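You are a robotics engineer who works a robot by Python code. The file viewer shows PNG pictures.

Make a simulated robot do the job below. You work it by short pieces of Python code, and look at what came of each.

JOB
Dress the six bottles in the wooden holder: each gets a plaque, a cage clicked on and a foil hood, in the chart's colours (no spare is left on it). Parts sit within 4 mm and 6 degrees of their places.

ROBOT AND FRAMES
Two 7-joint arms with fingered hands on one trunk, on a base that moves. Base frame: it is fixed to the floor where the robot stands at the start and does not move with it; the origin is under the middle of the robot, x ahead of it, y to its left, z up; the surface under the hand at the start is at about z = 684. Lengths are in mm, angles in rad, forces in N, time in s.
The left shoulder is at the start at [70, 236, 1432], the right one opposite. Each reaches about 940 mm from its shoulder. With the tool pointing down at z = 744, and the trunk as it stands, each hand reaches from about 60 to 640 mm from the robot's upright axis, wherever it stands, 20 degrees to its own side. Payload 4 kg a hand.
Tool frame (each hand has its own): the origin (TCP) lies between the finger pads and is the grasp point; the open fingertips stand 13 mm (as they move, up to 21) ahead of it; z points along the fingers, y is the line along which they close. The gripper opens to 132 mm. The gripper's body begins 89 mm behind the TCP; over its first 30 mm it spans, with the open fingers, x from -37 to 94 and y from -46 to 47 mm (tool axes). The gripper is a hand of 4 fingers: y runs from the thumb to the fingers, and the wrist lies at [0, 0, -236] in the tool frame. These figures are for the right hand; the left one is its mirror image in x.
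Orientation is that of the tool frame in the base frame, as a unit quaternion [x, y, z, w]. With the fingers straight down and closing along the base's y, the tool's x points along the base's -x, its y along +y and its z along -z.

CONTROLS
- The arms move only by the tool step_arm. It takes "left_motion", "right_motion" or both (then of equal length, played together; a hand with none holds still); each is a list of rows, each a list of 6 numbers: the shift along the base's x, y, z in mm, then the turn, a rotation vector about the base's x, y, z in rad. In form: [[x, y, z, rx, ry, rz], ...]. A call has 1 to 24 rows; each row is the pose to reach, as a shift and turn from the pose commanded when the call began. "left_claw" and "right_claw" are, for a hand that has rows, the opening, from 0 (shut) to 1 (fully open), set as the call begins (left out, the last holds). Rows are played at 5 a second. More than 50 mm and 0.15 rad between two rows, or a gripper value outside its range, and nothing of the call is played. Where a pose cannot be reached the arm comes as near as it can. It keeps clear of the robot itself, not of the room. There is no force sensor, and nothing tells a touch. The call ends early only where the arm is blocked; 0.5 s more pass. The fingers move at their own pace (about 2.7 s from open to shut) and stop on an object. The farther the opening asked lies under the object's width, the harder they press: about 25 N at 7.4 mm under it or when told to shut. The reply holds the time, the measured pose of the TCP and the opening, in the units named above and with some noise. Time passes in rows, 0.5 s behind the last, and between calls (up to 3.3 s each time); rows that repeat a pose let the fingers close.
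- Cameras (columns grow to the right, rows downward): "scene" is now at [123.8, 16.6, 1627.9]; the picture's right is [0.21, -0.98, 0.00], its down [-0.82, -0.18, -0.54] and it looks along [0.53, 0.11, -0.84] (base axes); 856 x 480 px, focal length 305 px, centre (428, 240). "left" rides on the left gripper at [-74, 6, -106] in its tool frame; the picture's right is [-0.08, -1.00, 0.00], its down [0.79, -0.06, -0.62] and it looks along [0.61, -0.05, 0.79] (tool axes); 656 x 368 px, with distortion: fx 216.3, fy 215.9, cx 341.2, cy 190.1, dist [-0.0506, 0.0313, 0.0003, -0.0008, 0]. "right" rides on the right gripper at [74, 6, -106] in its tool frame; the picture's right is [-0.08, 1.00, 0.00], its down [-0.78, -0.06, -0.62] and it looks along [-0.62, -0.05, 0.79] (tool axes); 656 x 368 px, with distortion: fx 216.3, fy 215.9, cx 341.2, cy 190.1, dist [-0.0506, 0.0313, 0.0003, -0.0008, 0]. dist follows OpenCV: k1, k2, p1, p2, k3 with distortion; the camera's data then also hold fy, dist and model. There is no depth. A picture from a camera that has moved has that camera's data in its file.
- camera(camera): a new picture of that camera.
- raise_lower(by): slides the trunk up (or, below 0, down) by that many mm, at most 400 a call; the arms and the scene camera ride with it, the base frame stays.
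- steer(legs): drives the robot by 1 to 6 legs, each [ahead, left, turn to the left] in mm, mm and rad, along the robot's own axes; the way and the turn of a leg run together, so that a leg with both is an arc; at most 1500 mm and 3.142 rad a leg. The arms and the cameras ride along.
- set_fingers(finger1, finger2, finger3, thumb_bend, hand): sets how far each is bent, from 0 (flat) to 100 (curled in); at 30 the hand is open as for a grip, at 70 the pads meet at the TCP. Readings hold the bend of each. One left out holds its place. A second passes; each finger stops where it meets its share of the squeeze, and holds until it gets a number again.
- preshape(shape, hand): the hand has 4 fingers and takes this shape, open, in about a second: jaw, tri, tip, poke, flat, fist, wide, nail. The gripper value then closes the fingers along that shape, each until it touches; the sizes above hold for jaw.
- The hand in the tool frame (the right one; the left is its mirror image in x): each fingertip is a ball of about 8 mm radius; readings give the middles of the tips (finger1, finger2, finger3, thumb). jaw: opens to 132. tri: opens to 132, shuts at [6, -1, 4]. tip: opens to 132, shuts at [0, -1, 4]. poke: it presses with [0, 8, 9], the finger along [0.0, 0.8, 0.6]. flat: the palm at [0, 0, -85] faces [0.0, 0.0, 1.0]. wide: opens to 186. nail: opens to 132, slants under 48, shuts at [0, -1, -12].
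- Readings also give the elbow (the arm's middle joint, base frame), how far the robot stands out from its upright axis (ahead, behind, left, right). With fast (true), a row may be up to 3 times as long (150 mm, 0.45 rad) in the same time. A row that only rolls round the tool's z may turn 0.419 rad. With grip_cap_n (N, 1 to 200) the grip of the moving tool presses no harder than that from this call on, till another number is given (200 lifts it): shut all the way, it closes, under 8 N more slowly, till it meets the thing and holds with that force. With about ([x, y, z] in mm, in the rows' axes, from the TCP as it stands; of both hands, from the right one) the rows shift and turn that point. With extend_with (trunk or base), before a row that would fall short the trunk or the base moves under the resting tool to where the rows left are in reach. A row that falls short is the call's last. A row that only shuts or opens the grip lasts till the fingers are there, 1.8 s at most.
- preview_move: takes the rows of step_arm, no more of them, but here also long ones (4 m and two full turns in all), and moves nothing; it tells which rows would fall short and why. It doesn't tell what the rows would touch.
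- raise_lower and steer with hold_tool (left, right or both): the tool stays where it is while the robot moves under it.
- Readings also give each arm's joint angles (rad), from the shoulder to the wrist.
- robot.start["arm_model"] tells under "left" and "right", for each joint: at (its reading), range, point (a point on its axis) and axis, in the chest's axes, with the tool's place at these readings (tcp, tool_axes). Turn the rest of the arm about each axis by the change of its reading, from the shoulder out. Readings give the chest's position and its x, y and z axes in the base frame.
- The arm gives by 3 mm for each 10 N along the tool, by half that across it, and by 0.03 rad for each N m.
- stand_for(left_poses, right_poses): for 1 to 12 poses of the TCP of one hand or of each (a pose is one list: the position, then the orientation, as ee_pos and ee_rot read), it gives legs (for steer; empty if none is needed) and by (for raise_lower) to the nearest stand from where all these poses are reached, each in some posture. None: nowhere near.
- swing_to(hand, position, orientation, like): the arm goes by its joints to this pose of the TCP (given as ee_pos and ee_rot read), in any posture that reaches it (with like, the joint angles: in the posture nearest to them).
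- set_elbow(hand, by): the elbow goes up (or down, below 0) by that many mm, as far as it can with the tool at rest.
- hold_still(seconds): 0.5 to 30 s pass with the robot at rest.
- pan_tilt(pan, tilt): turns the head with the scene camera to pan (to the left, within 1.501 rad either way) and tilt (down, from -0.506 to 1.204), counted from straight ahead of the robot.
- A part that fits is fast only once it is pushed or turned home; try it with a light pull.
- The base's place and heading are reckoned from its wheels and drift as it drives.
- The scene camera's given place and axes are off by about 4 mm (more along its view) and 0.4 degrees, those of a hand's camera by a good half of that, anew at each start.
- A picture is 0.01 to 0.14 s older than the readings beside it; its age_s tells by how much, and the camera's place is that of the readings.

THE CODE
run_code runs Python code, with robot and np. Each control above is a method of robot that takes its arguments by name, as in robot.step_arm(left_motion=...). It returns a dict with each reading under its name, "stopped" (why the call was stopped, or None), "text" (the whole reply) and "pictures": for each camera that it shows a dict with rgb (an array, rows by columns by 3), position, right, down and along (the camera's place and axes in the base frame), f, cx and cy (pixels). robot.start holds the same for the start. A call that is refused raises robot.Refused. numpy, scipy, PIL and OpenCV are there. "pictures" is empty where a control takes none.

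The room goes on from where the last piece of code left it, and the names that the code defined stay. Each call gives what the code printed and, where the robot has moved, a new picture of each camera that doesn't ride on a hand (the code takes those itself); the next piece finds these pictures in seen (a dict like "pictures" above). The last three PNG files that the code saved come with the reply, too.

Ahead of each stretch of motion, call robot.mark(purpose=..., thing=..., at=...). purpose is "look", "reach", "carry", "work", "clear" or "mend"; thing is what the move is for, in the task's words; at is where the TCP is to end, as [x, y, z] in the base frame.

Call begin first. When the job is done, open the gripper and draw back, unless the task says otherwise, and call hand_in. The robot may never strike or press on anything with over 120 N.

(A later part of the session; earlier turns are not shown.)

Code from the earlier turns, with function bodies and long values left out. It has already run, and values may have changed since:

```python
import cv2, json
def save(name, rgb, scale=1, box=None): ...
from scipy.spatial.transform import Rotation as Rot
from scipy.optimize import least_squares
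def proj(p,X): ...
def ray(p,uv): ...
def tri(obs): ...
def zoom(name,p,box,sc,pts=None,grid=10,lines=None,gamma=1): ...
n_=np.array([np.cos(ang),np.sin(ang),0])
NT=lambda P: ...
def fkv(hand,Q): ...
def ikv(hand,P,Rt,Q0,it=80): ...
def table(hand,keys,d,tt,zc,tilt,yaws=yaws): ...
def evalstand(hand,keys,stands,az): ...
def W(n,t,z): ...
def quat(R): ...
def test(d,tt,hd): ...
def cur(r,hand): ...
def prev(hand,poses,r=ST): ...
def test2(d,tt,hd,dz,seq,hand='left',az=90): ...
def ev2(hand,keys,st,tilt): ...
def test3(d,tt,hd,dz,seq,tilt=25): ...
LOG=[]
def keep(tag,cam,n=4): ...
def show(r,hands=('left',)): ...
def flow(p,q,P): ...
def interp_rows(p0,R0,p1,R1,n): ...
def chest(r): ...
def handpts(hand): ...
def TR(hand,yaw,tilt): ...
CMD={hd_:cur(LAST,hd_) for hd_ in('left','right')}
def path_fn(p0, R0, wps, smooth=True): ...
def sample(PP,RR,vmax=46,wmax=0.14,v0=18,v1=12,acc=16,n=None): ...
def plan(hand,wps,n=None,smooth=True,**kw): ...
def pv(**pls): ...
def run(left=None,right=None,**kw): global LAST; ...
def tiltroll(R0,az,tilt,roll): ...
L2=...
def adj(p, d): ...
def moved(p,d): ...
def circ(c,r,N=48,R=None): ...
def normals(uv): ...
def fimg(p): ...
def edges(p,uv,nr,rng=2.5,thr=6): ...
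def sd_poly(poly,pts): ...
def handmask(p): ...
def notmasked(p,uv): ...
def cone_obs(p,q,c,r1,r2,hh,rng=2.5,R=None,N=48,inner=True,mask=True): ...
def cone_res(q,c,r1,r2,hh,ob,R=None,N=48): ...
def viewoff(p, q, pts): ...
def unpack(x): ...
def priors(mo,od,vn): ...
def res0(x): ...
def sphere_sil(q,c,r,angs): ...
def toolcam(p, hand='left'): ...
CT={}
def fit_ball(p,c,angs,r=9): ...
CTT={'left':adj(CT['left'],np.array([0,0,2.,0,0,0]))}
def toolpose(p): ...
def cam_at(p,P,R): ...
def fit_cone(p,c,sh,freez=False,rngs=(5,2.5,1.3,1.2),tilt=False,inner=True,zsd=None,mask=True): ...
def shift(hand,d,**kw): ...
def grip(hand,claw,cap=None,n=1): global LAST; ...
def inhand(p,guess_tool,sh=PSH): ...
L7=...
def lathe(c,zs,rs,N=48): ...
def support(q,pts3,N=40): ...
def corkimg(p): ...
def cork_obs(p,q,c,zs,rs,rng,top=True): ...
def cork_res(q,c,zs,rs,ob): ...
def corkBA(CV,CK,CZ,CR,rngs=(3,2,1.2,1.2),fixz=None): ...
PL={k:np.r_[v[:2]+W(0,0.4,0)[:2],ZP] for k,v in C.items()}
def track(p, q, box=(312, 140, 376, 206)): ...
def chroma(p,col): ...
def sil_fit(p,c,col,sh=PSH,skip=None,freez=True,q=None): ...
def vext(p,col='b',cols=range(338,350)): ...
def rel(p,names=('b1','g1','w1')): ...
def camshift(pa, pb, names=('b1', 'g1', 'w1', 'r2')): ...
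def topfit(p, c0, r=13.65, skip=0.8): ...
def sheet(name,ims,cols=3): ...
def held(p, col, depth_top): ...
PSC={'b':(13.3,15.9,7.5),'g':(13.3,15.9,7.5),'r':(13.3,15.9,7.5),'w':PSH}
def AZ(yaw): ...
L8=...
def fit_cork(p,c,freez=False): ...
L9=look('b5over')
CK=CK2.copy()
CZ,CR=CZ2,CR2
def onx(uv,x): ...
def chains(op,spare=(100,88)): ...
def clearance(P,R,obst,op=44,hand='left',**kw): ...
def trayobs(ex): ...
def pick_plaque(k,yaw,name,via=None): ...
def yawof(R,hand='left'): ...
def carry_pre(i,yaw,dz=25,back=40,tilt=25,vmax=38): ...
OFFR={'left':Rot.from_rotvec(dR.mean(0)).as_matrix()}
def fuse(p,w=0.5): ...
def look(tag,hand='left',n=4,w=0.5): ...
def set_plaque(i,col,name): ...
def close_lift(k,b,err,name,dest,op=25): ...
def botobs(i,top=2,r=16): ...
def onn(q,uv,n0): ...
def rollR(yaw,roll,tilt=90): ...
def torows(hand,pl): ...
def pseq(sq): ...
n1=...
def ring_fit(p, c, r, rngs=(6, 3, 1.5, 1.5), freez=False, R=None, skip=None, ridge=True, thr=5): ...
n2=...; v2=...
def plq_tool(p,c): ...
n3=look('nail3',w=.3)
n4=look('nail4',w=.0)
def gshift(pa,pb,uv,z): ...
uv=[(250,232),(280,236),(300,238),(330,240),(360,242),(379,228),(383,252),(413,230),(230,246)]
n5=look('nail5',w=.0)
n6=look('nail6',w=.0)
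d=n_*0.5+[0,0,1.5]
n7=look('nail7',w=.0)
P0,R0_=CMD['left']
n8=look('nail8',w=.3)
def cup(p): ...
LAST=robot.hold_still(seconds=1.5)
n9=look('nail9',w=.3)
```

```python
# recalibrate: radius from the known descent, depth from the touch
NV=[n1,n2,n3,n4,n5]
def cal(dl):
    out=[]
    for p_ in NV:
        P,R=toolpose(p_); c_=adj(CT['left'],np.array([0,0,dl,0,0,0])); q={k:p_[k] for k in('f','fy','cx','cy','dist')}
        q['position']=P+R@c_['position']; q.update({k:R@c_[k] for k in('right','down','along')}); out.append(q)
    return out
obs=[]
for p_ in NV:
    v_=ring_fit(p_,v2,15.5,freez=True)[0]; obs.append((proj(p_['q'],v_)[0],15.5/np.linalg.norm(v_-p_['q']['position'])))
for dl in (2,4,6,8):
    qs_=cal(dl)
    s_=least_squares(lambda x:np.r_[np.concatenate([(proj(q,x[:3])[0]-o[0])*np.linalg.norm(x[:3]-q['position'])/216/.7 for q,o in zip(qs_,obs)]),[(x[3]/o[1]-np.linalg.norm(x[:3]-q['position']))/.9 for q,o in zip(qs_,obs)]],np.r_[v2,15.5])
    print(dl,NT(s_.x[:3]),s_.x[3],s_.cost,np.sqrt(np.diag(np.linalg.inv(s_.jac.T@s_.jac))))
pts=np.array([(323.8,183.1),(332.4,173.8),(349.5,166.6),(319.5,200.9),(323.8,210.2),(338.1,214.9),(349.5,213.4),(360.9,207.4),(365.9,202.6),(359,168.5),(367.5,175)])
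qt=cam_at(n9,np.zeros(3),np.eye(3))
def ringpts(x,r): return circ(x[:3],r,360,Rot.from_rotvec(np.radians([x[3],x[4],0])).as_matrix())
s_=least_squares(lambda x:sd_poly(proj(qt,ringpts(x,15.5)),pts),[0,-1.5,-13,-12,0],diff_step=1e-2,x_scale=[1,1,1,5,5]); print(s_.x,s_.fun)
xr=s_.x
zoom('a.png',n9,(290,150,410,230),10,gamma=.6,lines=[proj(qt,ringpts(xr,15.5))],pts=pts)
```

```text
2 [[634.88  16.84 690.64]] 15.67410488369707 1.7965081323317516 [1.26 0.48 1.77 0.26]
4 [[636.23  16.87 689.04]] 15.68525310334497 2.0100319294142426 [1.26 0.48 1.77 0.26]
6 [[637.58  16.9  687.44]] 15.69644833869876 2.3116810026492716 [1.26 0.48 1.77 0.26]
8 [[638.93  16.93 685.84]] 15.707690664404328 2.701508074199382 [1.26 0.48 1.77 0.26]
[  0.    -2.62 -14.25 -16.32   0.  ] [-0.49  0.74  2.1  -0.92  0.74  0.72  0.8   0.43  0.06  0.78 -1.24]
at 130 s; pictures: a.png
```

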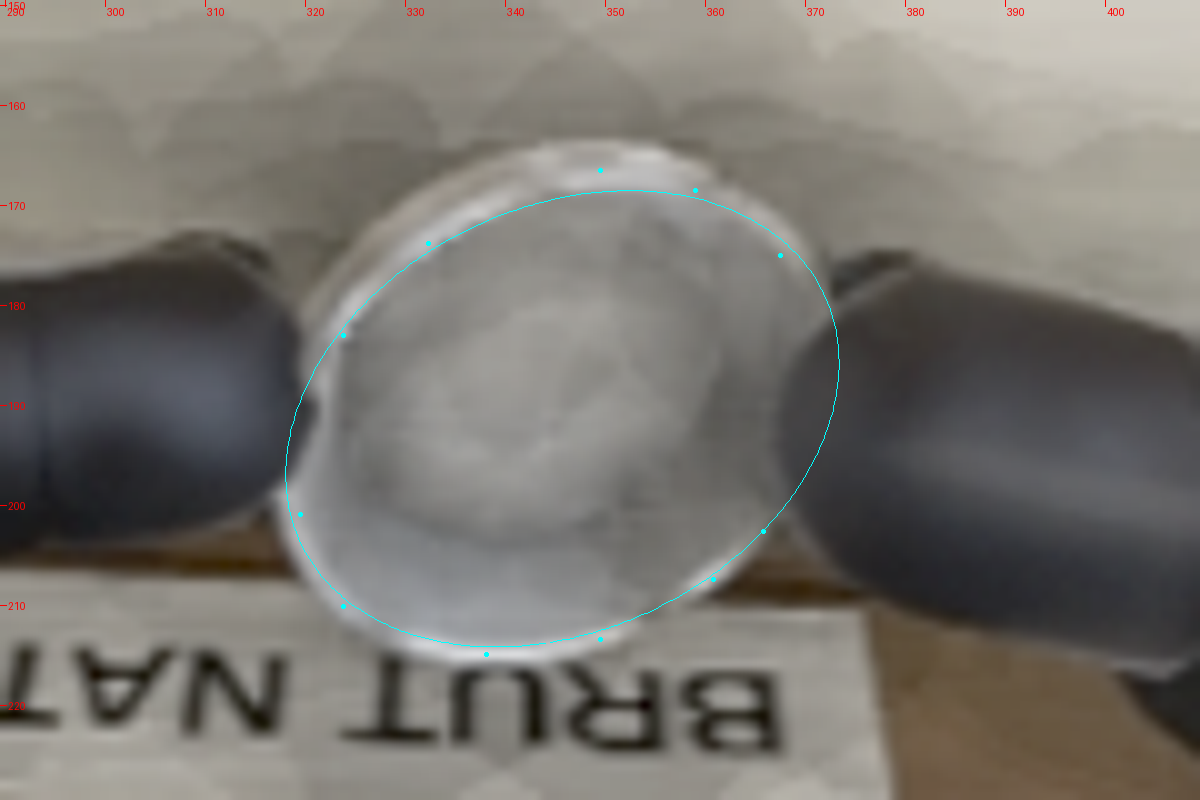

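```python
CTT['left']=adj(CT['left'],np.array([0,0,5.5,0,0,0]))
for p_ in LOG:
    if 'cmd' in p_ and p_['cam']=='left': p_['q']=cam_at(p_,p_['P'],p_['R'])
T={p_['tag']:p_ for p_ in LOG if 'q' in p_}
CK0=CK.copy(); CK[:,2]-=3.4
CVn=[(L7,L7['q'],[0,1,2,3,4]),(L8,L8['q'],[4]),(L9,L9['q'],[5]),(T['pre3'],T['pre3']['q'],[3]),(T['pre0'],T['pre0']['q'],[0,1]),(T['pre5'],T['pre5']['q'],[5]),(T['pre1'],T['pre1']['q'],[1])]
CK,CZ,CR,vn=corkBA(CVn,CK,CZ,CR,rngs=(3,1.5,1.2)); print(NT(CK),CZ,CR,vn)
P0,R0_=CMD['left']; C3=CK[2]
Rl=TR('left',142,0)@Rot.from_euler('x',10,degrees=True).as_matrix()
Rm=TR('left',165,-2)@Rot.from_euler('x',4,degrees=True).as_matrix()
pre=C3-n_*35+[0,0,22]
pl=plan('left',[(P0+[0,0,60]-n_*6,R0_),(W(628,12,900),Rm),(W(655,2,1035),Rl),(pre,Rl)],vmax=34,wmax=.1,v0=8,acc=8)
robot.mark(purpose="mend",thing="fallen white plaque",at=list(C3))
if pv(left=pl):
    run(left=pl)
    m1=look('cup1',w=.3); print(LAST['left_fingertips'],LAST['left_bend'])
    zoom('a.png',m1,(150,100,520,330),4,gamma=.7,lines=[support(m1['q'],lathe(C3,CZ,CR))[0]])
```

```text
sd z,xy [0.55 0.52 0.62 0.44 0.43] rms 0.5923004635633085
[[ 730.83  218.06 1026.09]
 [ 729.86  106.29 1026.09]
 [ 728.65   -5.61 1026.09]
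 [ 727.62 -117.43 1026.09]
 [ 726.63 -228.88 1026.09]
 [ 726.61 -341.02 1026.09]] [ 0.    4.    8.   14.   20.   24.34] [10.51 12.98 14.38 15.29 15.18 14.63] [[-0.12 -1.29  0.38 -0.39  0.01 -0.  ]
 [-0.11  0.05  0.07 -0.09 -0.   -0.  ]
 [-0.34 -0.25  0.35 -0.11 -0.02 -0.04]
 [ 0.14 -0.12 -0.05 -0.04  0.02  0.  ]
 [-0.05  0.24 -0.25 -0.03 -0.14  0.08]
 [ 0.35  0.15 -0.04 -0.1   0.08  0.02]
 [-0.2   0.5  -0.55 -0.03  0.03  0.  ]]
preview 15 rows: ok
left t 134.3 NT [ 692.62   -4.61 1049.1 ] meas-cmd [-1.25  0.71  1.01] [-0.15  0.02 -0.15] open 24.3 q [1.74, 0.452, -2.042, 1.791, -1.264, -0.068, 0.709] chest z 1432.1
[[-23.6, 91.0, -3.5], [-0.1, 20.1, -11.1], [23.2, 90.1, -1.7], [-0.2, -21.4, -12.8]] [13.0, 68.0, 13.0, 52.0]
at 134 s; pictures: scene, a.png
```

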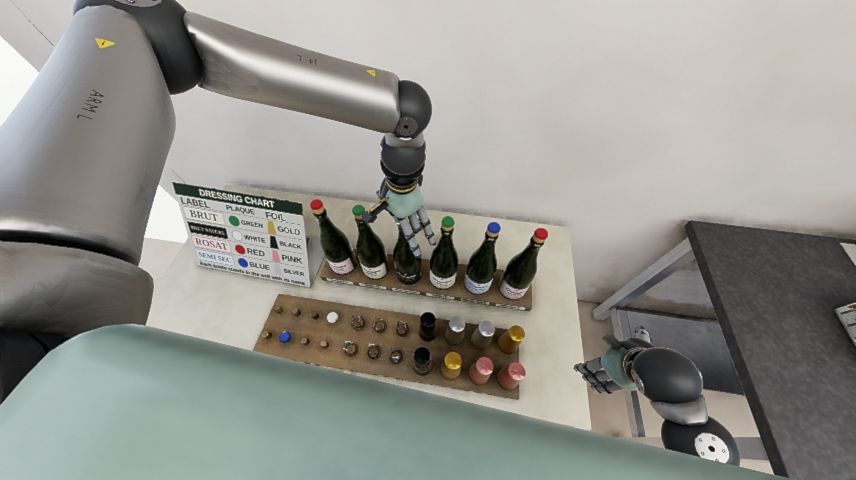

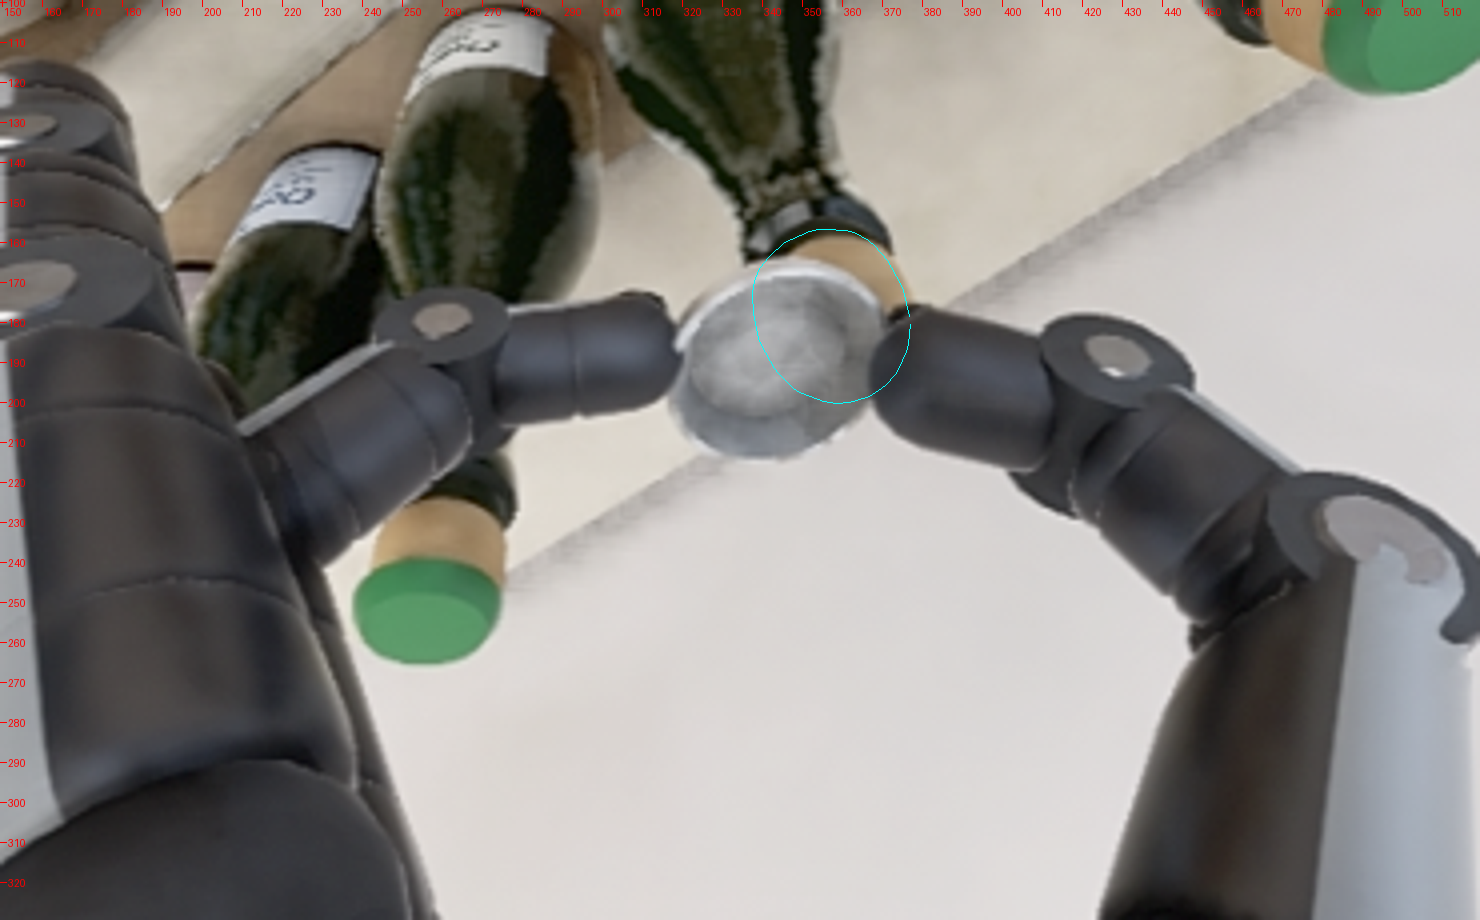

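```python
qt=cam_at(n9,np.zeros(3),np.eye(3))
def rfit(pts,x0):
    def f(x):
        uv=proj(qt,ringpts(x,15.7)); d=np.linalg.norm(uv[:,None]-pts[None],axis=2); i=d.argmin(0); nr=normals(uv)[i]; return np.sum((pts-uv[i])*nr,1)
    return least_squares(f,x0,jac=lambda x:np.array([(f(x+e_*.2)-f(x-e_*.2))/.4 for e_ in np.eye(5)]).T).x
xr=rfit(pts+[-.7,0],[1,-2,-11,-15,0.]); print(xr)
Gb=xr[:3]+Rot.from_rotvec(np.radians([xr[3],xr[4],0])).apply([0,0,7.3]); print(Gb)
d=C3+[0,0,1.8]-(m1['P']+m1['R']@Gb); P0,R0_=CMD['left']; print(d)
run(left=plan('left',[(P0+d*[.7,.7,.15],R0_),(P0+d+[0,0,9],R0_),(P0+d,R0_)],vmax=16,v0=8,v1=3,acc=5))
m2=look('cup2',w=.3); print('bottom - cork',m2['P']+m2['R']@Gb-C3,LAST['left_fingertips'])
zoom('a.png',m2,(260,110,440,240),8,gamma=.7,lines=[support(m2['q'],lathe(C3,CZ,CR))[0],proj(qt,ringpts(xr,15.7))])
```

```text
[  5.21  -2.64  -7.45 -19.42   6.96]
[ 6.07 -0.22 -0.62]
[ 29.32  10.86 -22.04]
left t 135.9 NT [ 725.11   -2.73 1026.9 ] meas-cmd [ 0.43 -0.25  0.85] [-0.15  0.02 -0.15] open 24.6 q [1.703, 0.412, -2.077, 1.641, -1.21, -0.052, 0.609] chest z 1431.4
bottom - cork [ 0.84 -0.59  1.15] [[-23.6, 91.0, -3.5], [-0.1, 20.1, -11.1], [23.2, 90.1, -1.7], [-0.2, -21.4, -12.8]]
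at 136 s; pictures: scene, a.png
```

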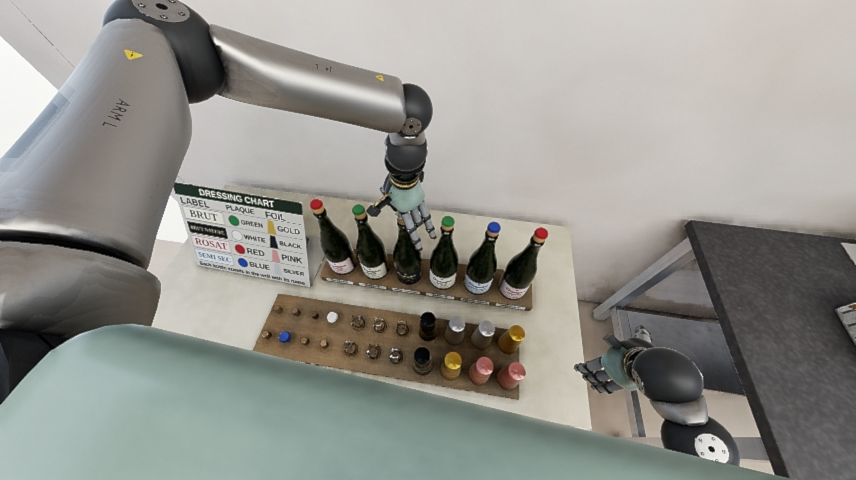

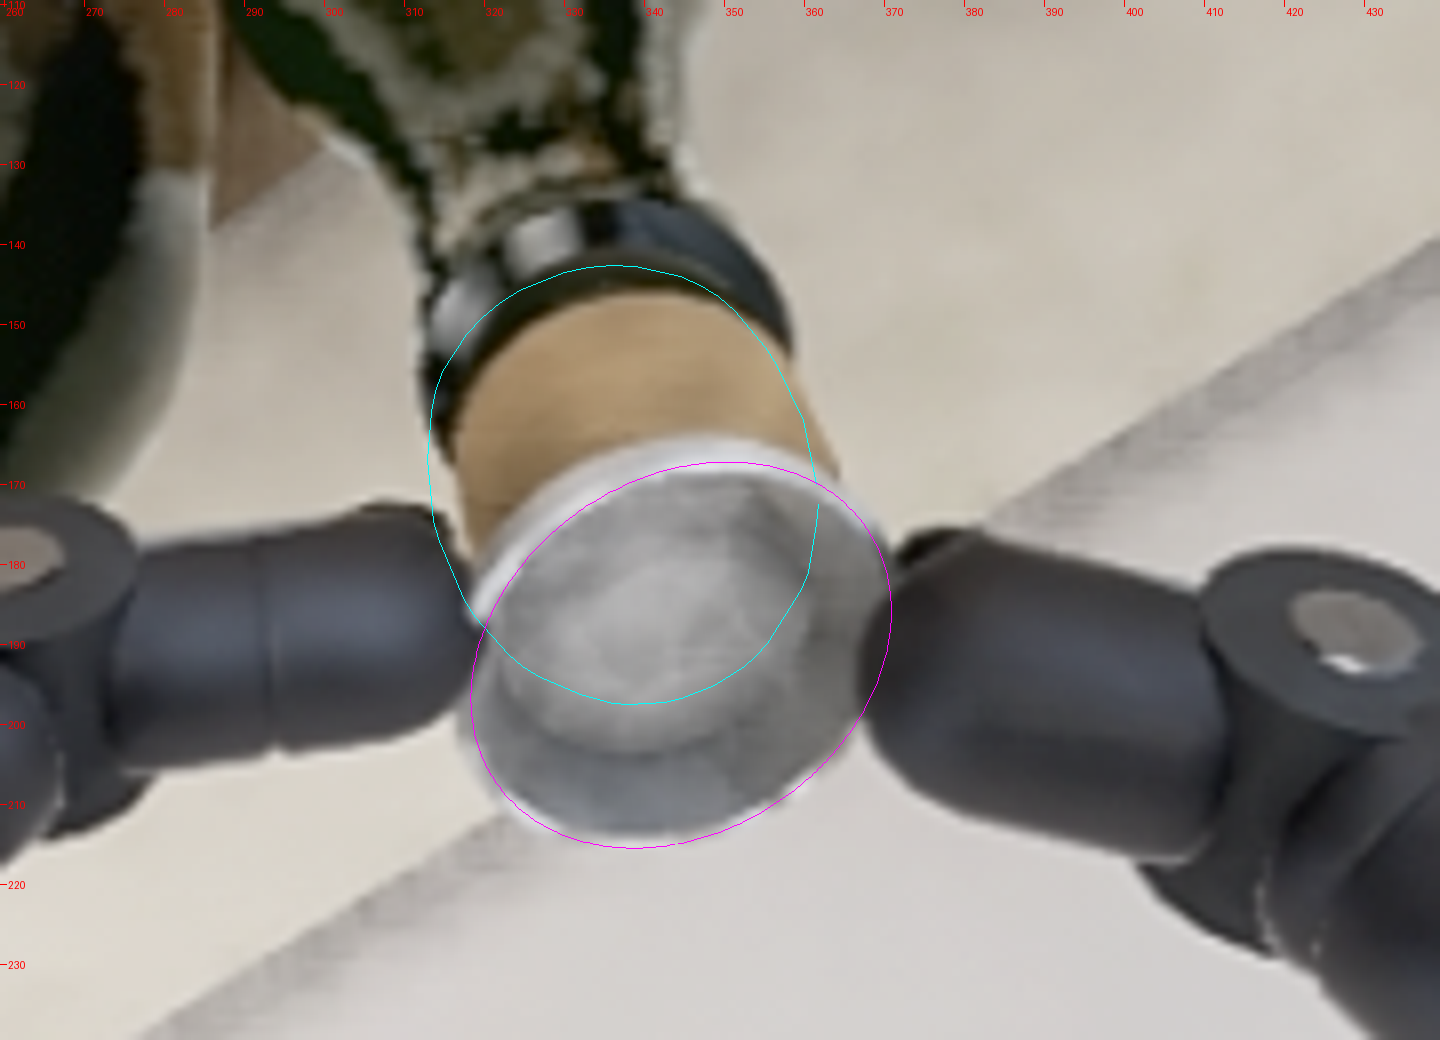

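```python
def fit_cork2(p,c,vmax_row,freez=False):
    v=np.array(c,float); z0=v[2]; q=p['q']
    for g in (5,2,1.2):
        e,nr,ok=cork_obs(p,q,v,CZ,CR,g,top=False)[0]; ok&=e[:,1]<vmax_row
        s_=least_squares(lambda v:np.r_[cork_res(q,v,CZ,CR,[(e,nr,ok)])/.4,(v[2]-z0)/(30 if freez else .01)],v,loss='soft_l1'); v=s_.x
    return v,np.std(s_.fun)*.4,ok.sum()
ck,e,n=fit_cork2(m2,C3,172); print(NT(ck),e,n,NT(fit_cork2(m2,ck,172,True)[0]))
dr=xr[:3]-qt['position']
for z_ in(-9,-10.5,-12):
    c_=qt['position']+dr*(z_-qt['position'][2])/dr[2]; g=c_+Rot.from_rotvec(np.radians([-17,3,0])).apply([0,0,7.3]); print(c_,'bottom-cork',m2['P']+m2['R']@g-ck)
v6=ring_fit(n6,v2-[0,0,4],15.7,freez=True)[0]; print('on table',n6['R'].T@(v6-n6['P']))
vg,e=sil_fit(m1,CK[3]+[0,0,1.5],'g',sh=PSC['g']); print('green b4',NT(vg),NT(sil_fit(m1,CK[3]+[0,0,1.5],'g',sh=PSC['g'],freez=False)[0]))
save('a.png',m2['rgb'],2)
```

```text
[[ 731.83   -5.17 1026.09]] 0.2529602094108791 19 [[ 731.1    -4.93 1027.65]]
[ 3.97 -2.5  -9.  ] bottom-cork [-3.75 -1.19  2.57]
[  2.78  -2.37 -10.5 ] bottom-cork [-5.   -1.06  4.03]
[  1.58  -2.23 -12.  ] bottom-cork [-6.25 -0.93  5.48]
on table [  2.58  -1.83 -11.12]
green b4 [[ 730.06 -118.   1026.63]] [[ 729.28 -116.97 1027.59]]
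at 136 s; pictures: a.png
```

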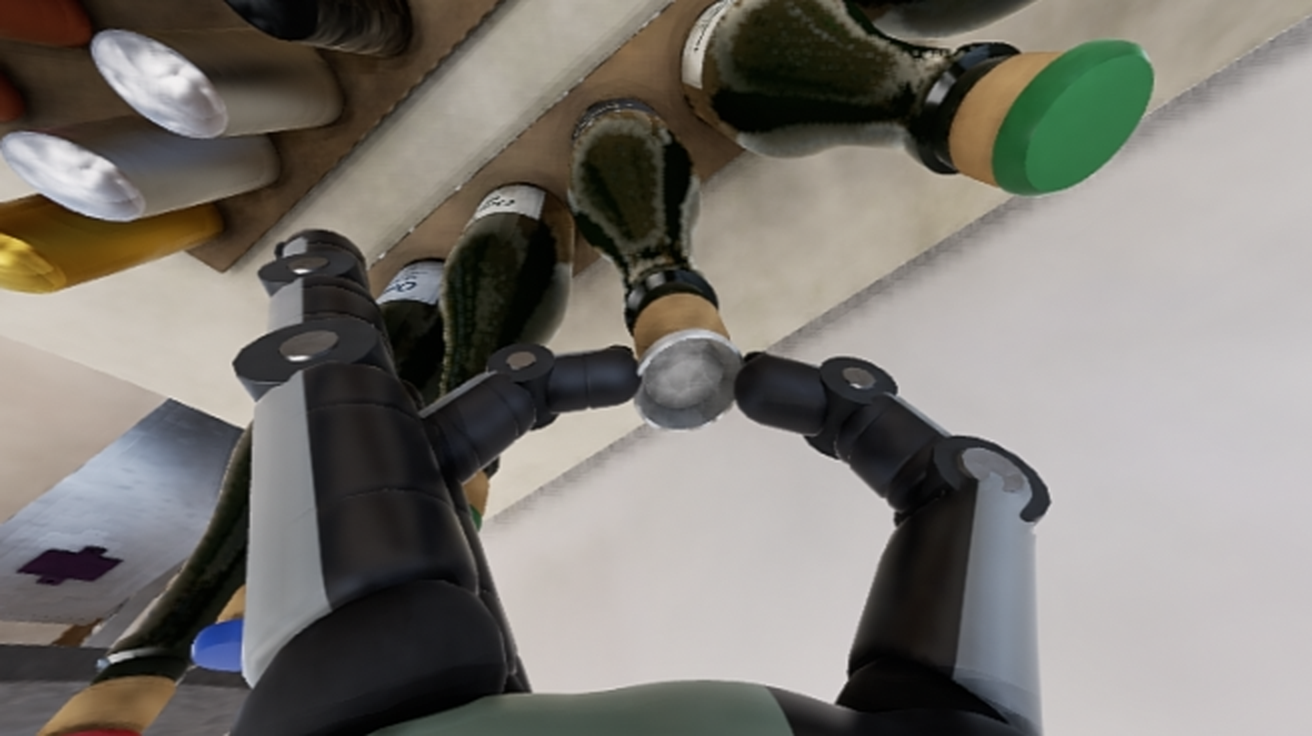

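```python
P0,R0_=CMD['left']; d=np.array([4.,1.2,-2.5])
run(left=(np.array([P0+d*[1,1,.2],P0+d]),np.array([R0_]*2)))
m3=look('cup3',w=.3)
grip('left',42/132)
m4=look('cup4',w=.3)
ck,e,n=fit_cork2(m4,ck,172); v,e2,n2_=ring_fit(m4,ck+[0,0,7.5],15.7); print(NT(ck),NT(v),e2,n2_,NT(ring_fit(m4,v,15.7,freez=True)[0]))
sheet('a.png',[zoom(None,m3,(280,120,410,230),6,gamma=.7),zoom(None,m4,(280,120,410,230),6,gamma=.7,lines=[proj(m4['q'],circ(v,15.7))])],2)
```

```text
left t 136.6 NT [ 727.85   -1.68 1026.  ] meas-cmd [-1.17  0.25  2.45] [-0.04 -0.   -0.15] open 25.2 q [1.7, 0.408, -2.079, 1.627, -1.206, -0.052, 0.599] chest z 1430.6
grip t 138.1 None open 40.5 [[-22.7, 102.5, -11.6], [0.4, 28.0, -11.6], [23.3, 100.7, -10.9], [-0.2, -30.8, -13.8]] [2.0, 62.0, 3.0, 42.0]
[[ 731.76   -4.57 1026.09]] [[ 728.91   -2.65 1033.59]] 0.3004812735481982 37 [[ 726.84   -1.27 1036.92]]
at 138 s; pictures: scene, a.png
```

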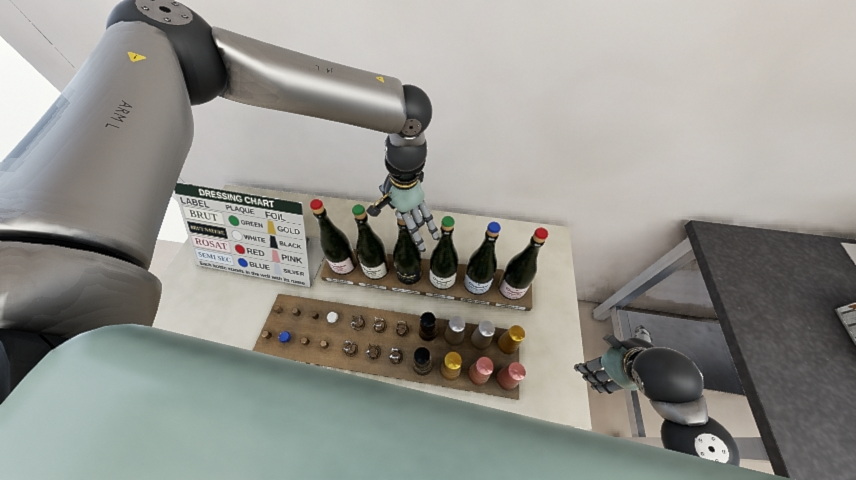

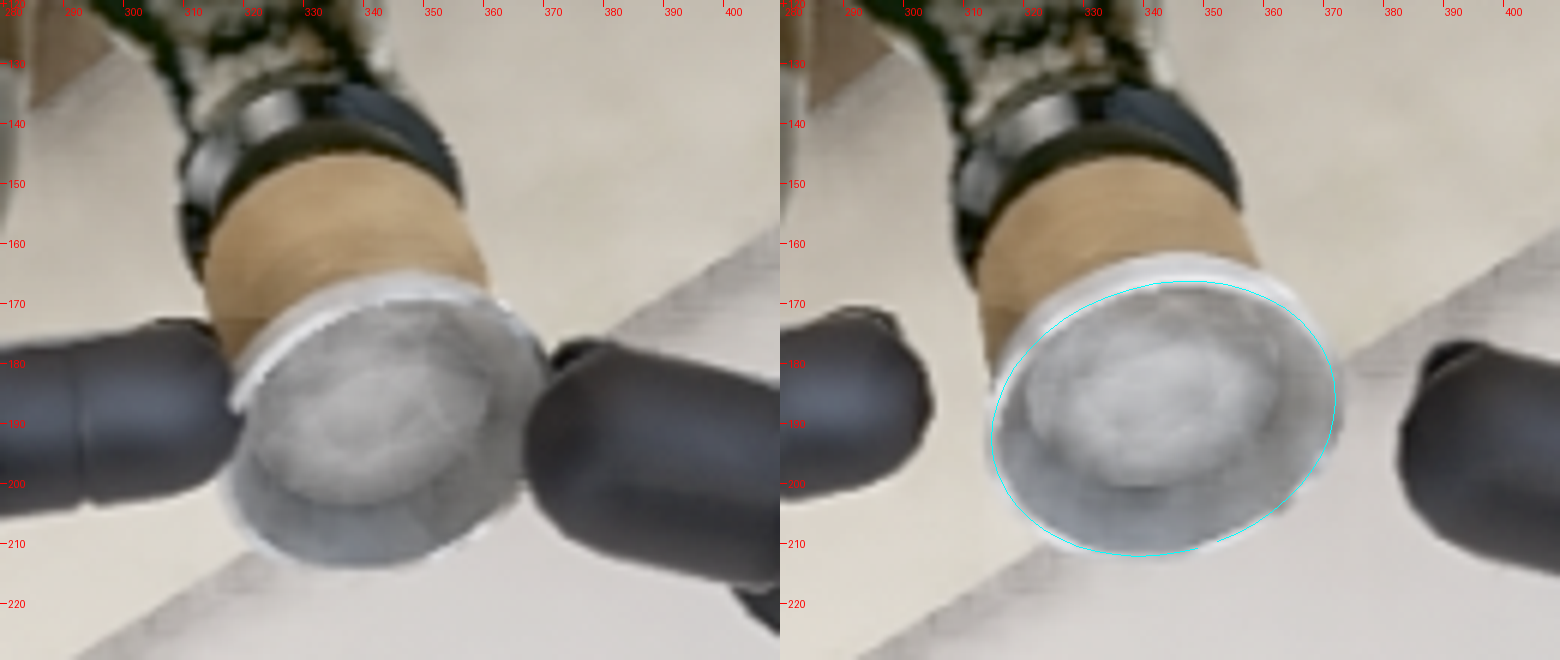

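```python
CUP=(v+ring_fit(m4,v,15.7,freez=True)[0])/2; CUP[2]=1034.3; print(NT(CUP))
P0,R0_=CMD['left']; Rh=OFFR['left'].T@rollR(-20,180)
robot.mark(purpose="mend",thing="white plaque, to turn it over",at=list(CUP))
pl=plan('left',[(P0+[0,0,28],R0_),(W(680,10,1068),TR('left',152,-30)),(W(655,20,1055),TR('left',158,-65)),(CUP-AZ(-20)*72+[0,0,2],Rh)],v0=10)
if pv(left=pl):
    run(left=pl)
    LAST=robot.preshape(shape="tip",hand="left"); print(LAST['left_opening'],LAST['left_fingertips'])
    h0=look('side0',w=.3)
    save('a.png',np.rot90(h0['rgb'],2),2)
    print(proj(h0['q'],[CUP,CK[1],CK[3]]))
```

```text
[[ 727.87   -1.96 1034.3 ]]
preview 15 rows: ok
left t 142.4 NT [ 659.9    22.38 1036.1 ] meas-cmd [-0.23 -0.36 -0.2 ] [ 0.14 -0.15 -0.22] open 40.8 q [0.525, 0.909, -1.904, 1.876, 1.351, -0.138, -0.864] chest z 1431.4
131.8 [[-22.7, 102.5, -11.6], [0.5, 72.7, 6.3], [23.1, 102.9, -12.8], [0.4, -74.6, 4.2]]
[[341.88 125.65]
 [486.23 144.64]
 [226.77  93.71]]
at 143 s; pictures: scene, a.png
```

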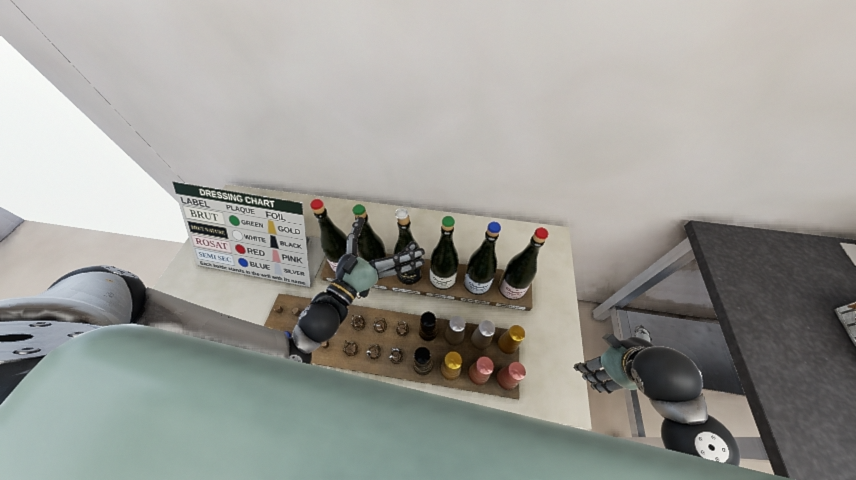

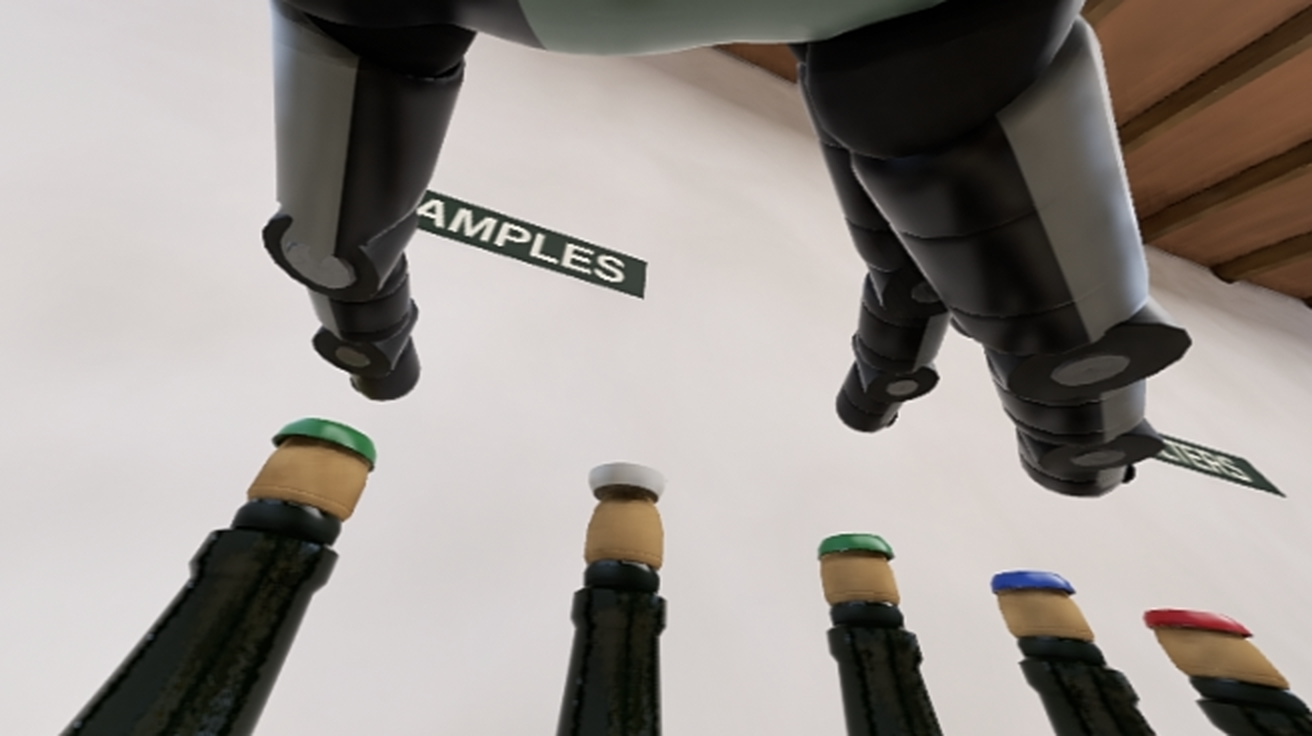

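```python
def cork_obs3(p,q,c,zs,rs,rng,capped):
    ob=cork_obs(p,q,c,zs,rs,rng,top=not capped)
    if capped:
        e,nr,ok=ob[0]; hull=cv2.convexHull(proj(q,lathe(np.asarray(c)+[0,0,8 if capped==2 else 2],[0,9.5],[18,18] if capped==2 else [14.5,17.5])).astype(np.float32))
        ok=ok&(sd_poly(hull,e)>1.5); ob=[(e,nr,ok)]
    return ob
VIEWS=[(L7,[(i,0) for i in range(5)]),(L8,[(4,0)]),(L9,[(5,0)]),(T['pre3'],[(3,0)]),(T['pre0'],[(0,0),(1,0)]),(T['pre5'],[(5,0)]),(T['pre1'],[(1,0)]),(T['down3'],[(4,1),(1,0)]),(T['rel1'],[(0,1),(3,1)]),
       (m1,[(3,1)]),(m2,[(1,1),(2,2)]),(m4,[(1,1),(2,2)]),(h0,[(1,1),(2,2),(3,1),(4,1),(5,1)])]
def camM(p,M,vn):
    c_=adj(CT['left'],M); q={k:p[k] for k in('f','fy','cx','cy','dist')}
    R=Rot.from_rotvec(np.radians(vn[3:])).as_matrix()@p['R']; P=p['P']+vn[:3]
    q['position']=P+R@c_['position']; q.update({k:R@c_[k] for k in('right','down','along')}); return q
x=np.r_[CK[0,2],CK[:,:2].ravel(),CR,CZ[-1],[0,0,4.5,0,0,0],np.zeros(6*len(VIEWS))]
def up(x):
    zs=CZ.copy(); zs[-1]=x[19]; return np.c_[x[1:13].reshape(6,2),np.full(6,x[0])],zs,x[13:19],x[20:26],x[26:].reshape(-1,6)
from scipy.sparse import lil_matrix
for g in (4,2,1.2):
    C_,zs,rs,M,vn=up(x)
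    ob=[(j,i,cork_obs3(p,camM(p,M,vn[j]),C_[i],zs,rs,g,cp_)) for j,(p,ids) in enumerate(VIEWS) for i,cp_ in ids]
    def f(x):
        C_,zs,rs,M,vn=up(x); qs=[camM(p,M,vn[j]) for j,(p,ids) in enumerate(VIEWS)]
        return np.r_[np.concatenate([cork_res(qs[j],C_[i],zs,rs,o)/.7 for j,i,o in ob]),(vn/np.array([.7,.7,.7,.15,.15,.15])).ravel(),M/[2,2,4,.3,.3,.3],np.diff(rs,2)/1.5]
    s_=least_squares(f,x,loss='soft_l1',max_nfev=8); x=s_.x
C_,zs,rs,M,vn=up(x); cov=np.linalg.inv(s_.jac.T@s_.jac)
print(NT(C_),zs,rs,'M',M,np.sqrt(np.diag(cov))[20:26]); print(vn)
qh=camM(h0,M,vn[-1]); zoom('a.png',h0,(170,30,560,170),4,gamma=.7,lines=[support(qh,lathe(c_,zs,rs))[0] for c_ in C_[1:]])
```

```text
[[ 731.14  219.12 1027.73]
 [ 730.44  107.32 1027.73]
 [ 729.59   -4.74 1027.73]
 [ 728.86 -116.68 1027.73]
 [ 728.16 -228.36 1027.73]
 [ 728.12 -341.03 1027.73]] [ 0.   4.   8.  14.  20.  24.5] [10.51 12.97 14.34 15.26 15.18 14.58] M [-1.06 -1.43  3.52 -0.4   0.07 -0.07] [0.38 0.56 0.57 0.16 0.09 0.09]
[[ 0.22  0.11 -0.27 -0.01  0.14  0.08]
 [ 0.05  0.54 -0.16  0.02  0.02  0.01]
 [ 0.26  0.19 -0.22  0.02  0.05  0.03]
 [ 0.04  0.1  -0.02  0.02  0.04  0.  ]
 [-0.6   0.11  0.2   0.07  0.01 -0.05]
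 [-0.28 -0.37  0.03 -0.01  0.04 -0.01]
 [ 0.15 -0.26  0.44 -0.01 -0.05 -0.01]
 [-0.07 -0.43 -0.16 -0.07 -0.03  0.04]
 [ 0.17  0.06 -0.09 -0.01 -0.   -0.01]
 [ 0.02  0.11  0.06  0.   -0.    0.01]
 [-0.22  0.32  0.13  0.05  0.01 -0.04]
 [-0.01 -0.17  0.07  0.02  0.   -0.  ]
 [ 0.13 -0.31  0.03  0.04  0.05 -0.09]]
at 143 s; pictures: a.png
```

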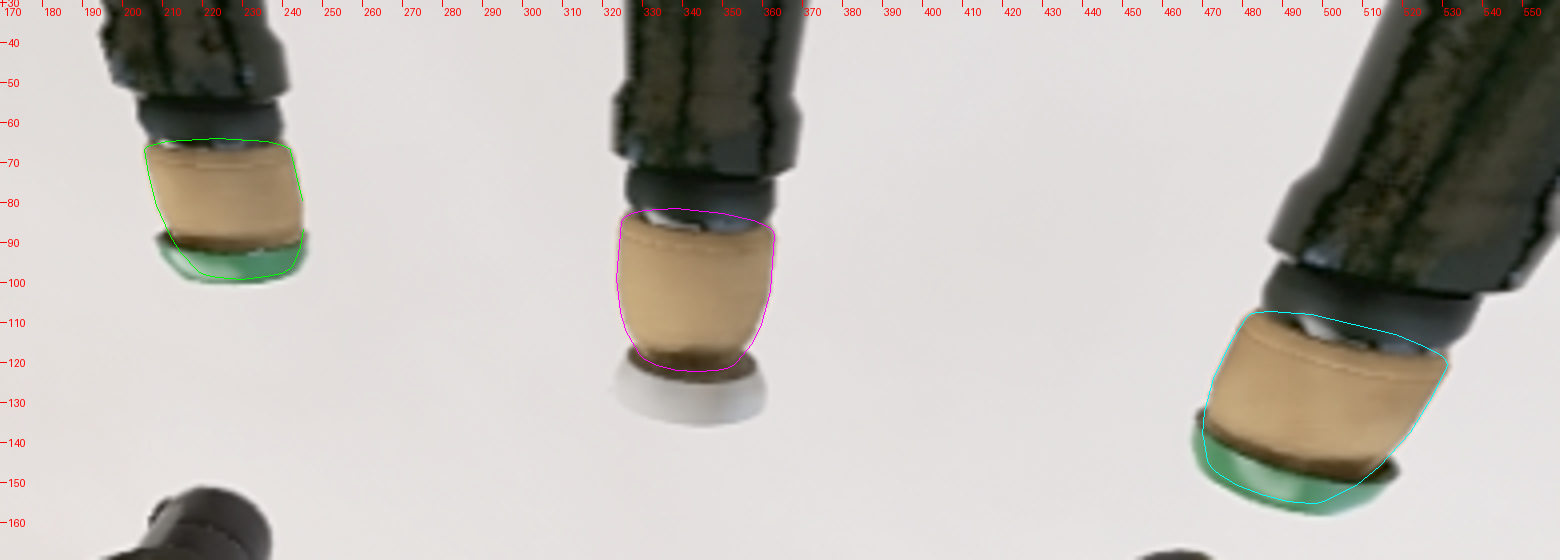

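```python
qold=adj(CT['left'],np.array([0,0,2.,0,0,0])); qold.update({k:L2[k] for k in('f','fy','cx','cy','dist')}); upc=proj(qold,np.array([0,-1.3,4.4]))[0]
CTT['left']=adj(CT['left'],M); CK=C_.copy(); CZ,CR=zs,rs; C3=CK[2]
for p_ in LOG:
    if 'cmd' in p_ and p_['cam']=='left': p_['q']=cam_at(p_,p_['P'],p_['R'])
qt=cam_at(L2,np.zeros(3),np.eye(3)); dd=ray(qt,upc)[0]; print(upc,qt['position']+dd*(4.4-qt['position'][2])/dd[2], 'finger ball',onx((282.4,169.5),0),onx((217.4,165.2),0),onx((406,178.6),0))
print('plaque tops now',[NT(sil_fit(T[k+'at'],PL[k]-[0,0,2],k[0],sh=PSC[k[0]])[0])[0] for k in('g2','r1','r2','g1')])
def cup_side(p,c,freez=False):
    q=p['q']; v=np.array(c,float); z0=v[2]; R=np.diag([1,-1,-1.])
    for g in (3,1.5,1.2):
        A=proj(q,circ(v-[0,0,7.4],13.3,48)); nA=normals(A); eA,oA=edges(p,A,nA,g,thr=25); oA&=(nA[:,1]>-.25)
        Bq=proj(q,circ(v,16.1,48)); nB=normals(Bq); eB,oB=edges(p,Bq,nB,g,thr=8); oB&=(nB[:,1]>.05)
        s_=least_squares(lambda v:np.r_[np.sum((proj(q,circ(v-[0,0,7.4],13.3,48))-eA)*nA,1)[oA]/.4,np.sum((proj(q,circ(v,16.1,48))-eB)*nB,1)[oB]/.4,(v[2]-z0)/(30 if freez else .01)],v,loss='soft_l1'); v=s_.x
    return v,np.std(s_.fun)*.4,[proj(q,circ(v-[0,0,7.4],13.3)),proj(q,circ(v,16.1))]
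vt=ring_fit(m4,np.r_[CUP[:2],1035.1],15.7)[0]; vs,e,ln=cup_side(h0,vt); print(NT(vt),NT(vs),e,NT(cup_side(h0,vt,True)[0]))
X,e=tri([(m4['q'],proj(m4['q'],vt)[0]),(h0['q'],proj(h0['q'],vs)[0])]); print('tri',NT(X),e)
zoom('a.png',h0,(300,90,390,150),12,gamma=1,lines=ln)
```

```text
[343.74 173.69] [-0.42 -0.33  4.4 ] finger ball [ 0.   36.17  5.32] [ 0.   74.57  5.58] [  0.   -38.36   4.18]
plaque tops now [array([466.59, 380.5 , 718.74]), array([546.16, 380.46, 719.23]), array([547.21, 321.15, 719.97]), array([546.45, 260.65, 718.17])]
[[ 726.48   -2.46 1035.1 ]] [[ 726.72   -2.35 1035.1 ]] 0.18490594069403013 [[ 727.25   -2.51 1035.36]]
tri [[ 726.55   -2.39 1035.04]] [array([ 0.2, -0.1]), array([-0.1, -0. ])]
at 143 s; pictures: a.png
```

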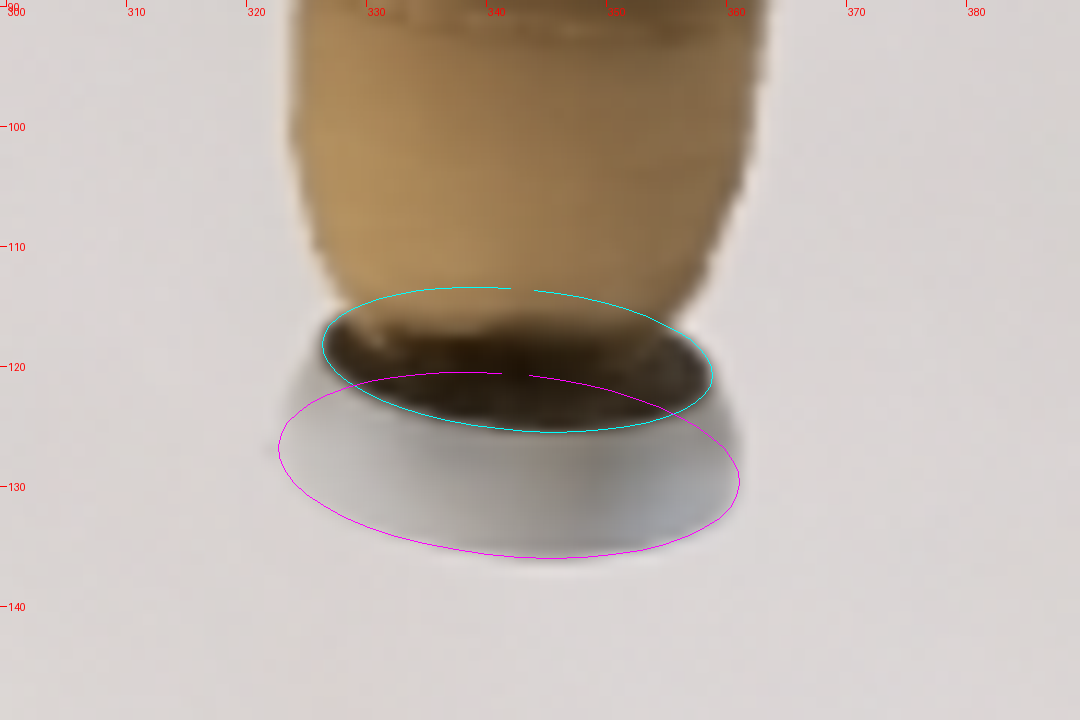

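```python
PC=np.array([0,-0.6,4.5]); CUP=X.copy()
d=CUP-[0,0,1.2]-(h0['P']+h0['R']@PC); P0,R0_=CMD['left']; print(d)
pl=plan('left',[(P0+d,R0_)],n=8,vmax=14,v0=6,v1=4,acc=4)
if pv(left=pl):
    run(left=pl,left_claw=43/132,grip_cap_n=200)
    h1=look('side1',w=.3); vs,e,ln=cup_side(h1,CUP); vz,_,_=cup_side(h1,CUP,True)
    print(NT(vs),NT(vz),e,'rim-pinch (tool)',h1['R'].T@(vs-h1['P'])-PC,h1['R'].T@(vz-h1['P'])-PC,LAST['left_fingertips'])
    zoom('a.png',h1,(260,110,430,220),9,gamma=1,lines=ln)
```

```text
[66.05 -7.57 -2.71]
preview 8 rows: ok
left t 145.4 NT [ 720.32   -0.88 1033.6 ] meas-cmd [-1.98 -0.28  0.01] [ 0.14 -0.07 -0.23] open 43.8 q [0.497, 0.843, -1.684, 1.772, 1.152, -0.169, -0.815] chest z 1431.7
[[ 726.81   -2.49 1035.04]] [[ 725.15   -2.05 1033.71]] 0.2576104804460279 rim-pinch (tool) [ 0.75 -0.27  1.85] [-0.57 -0.11  0.13] [[-22.7, 102.5, -11.6], [0.3, 24.3, 4.8], [23.3, 102.5, -11.5], [0.4, -33.9, 2.7]]
at 145 s; pictures: scene, a.png
```

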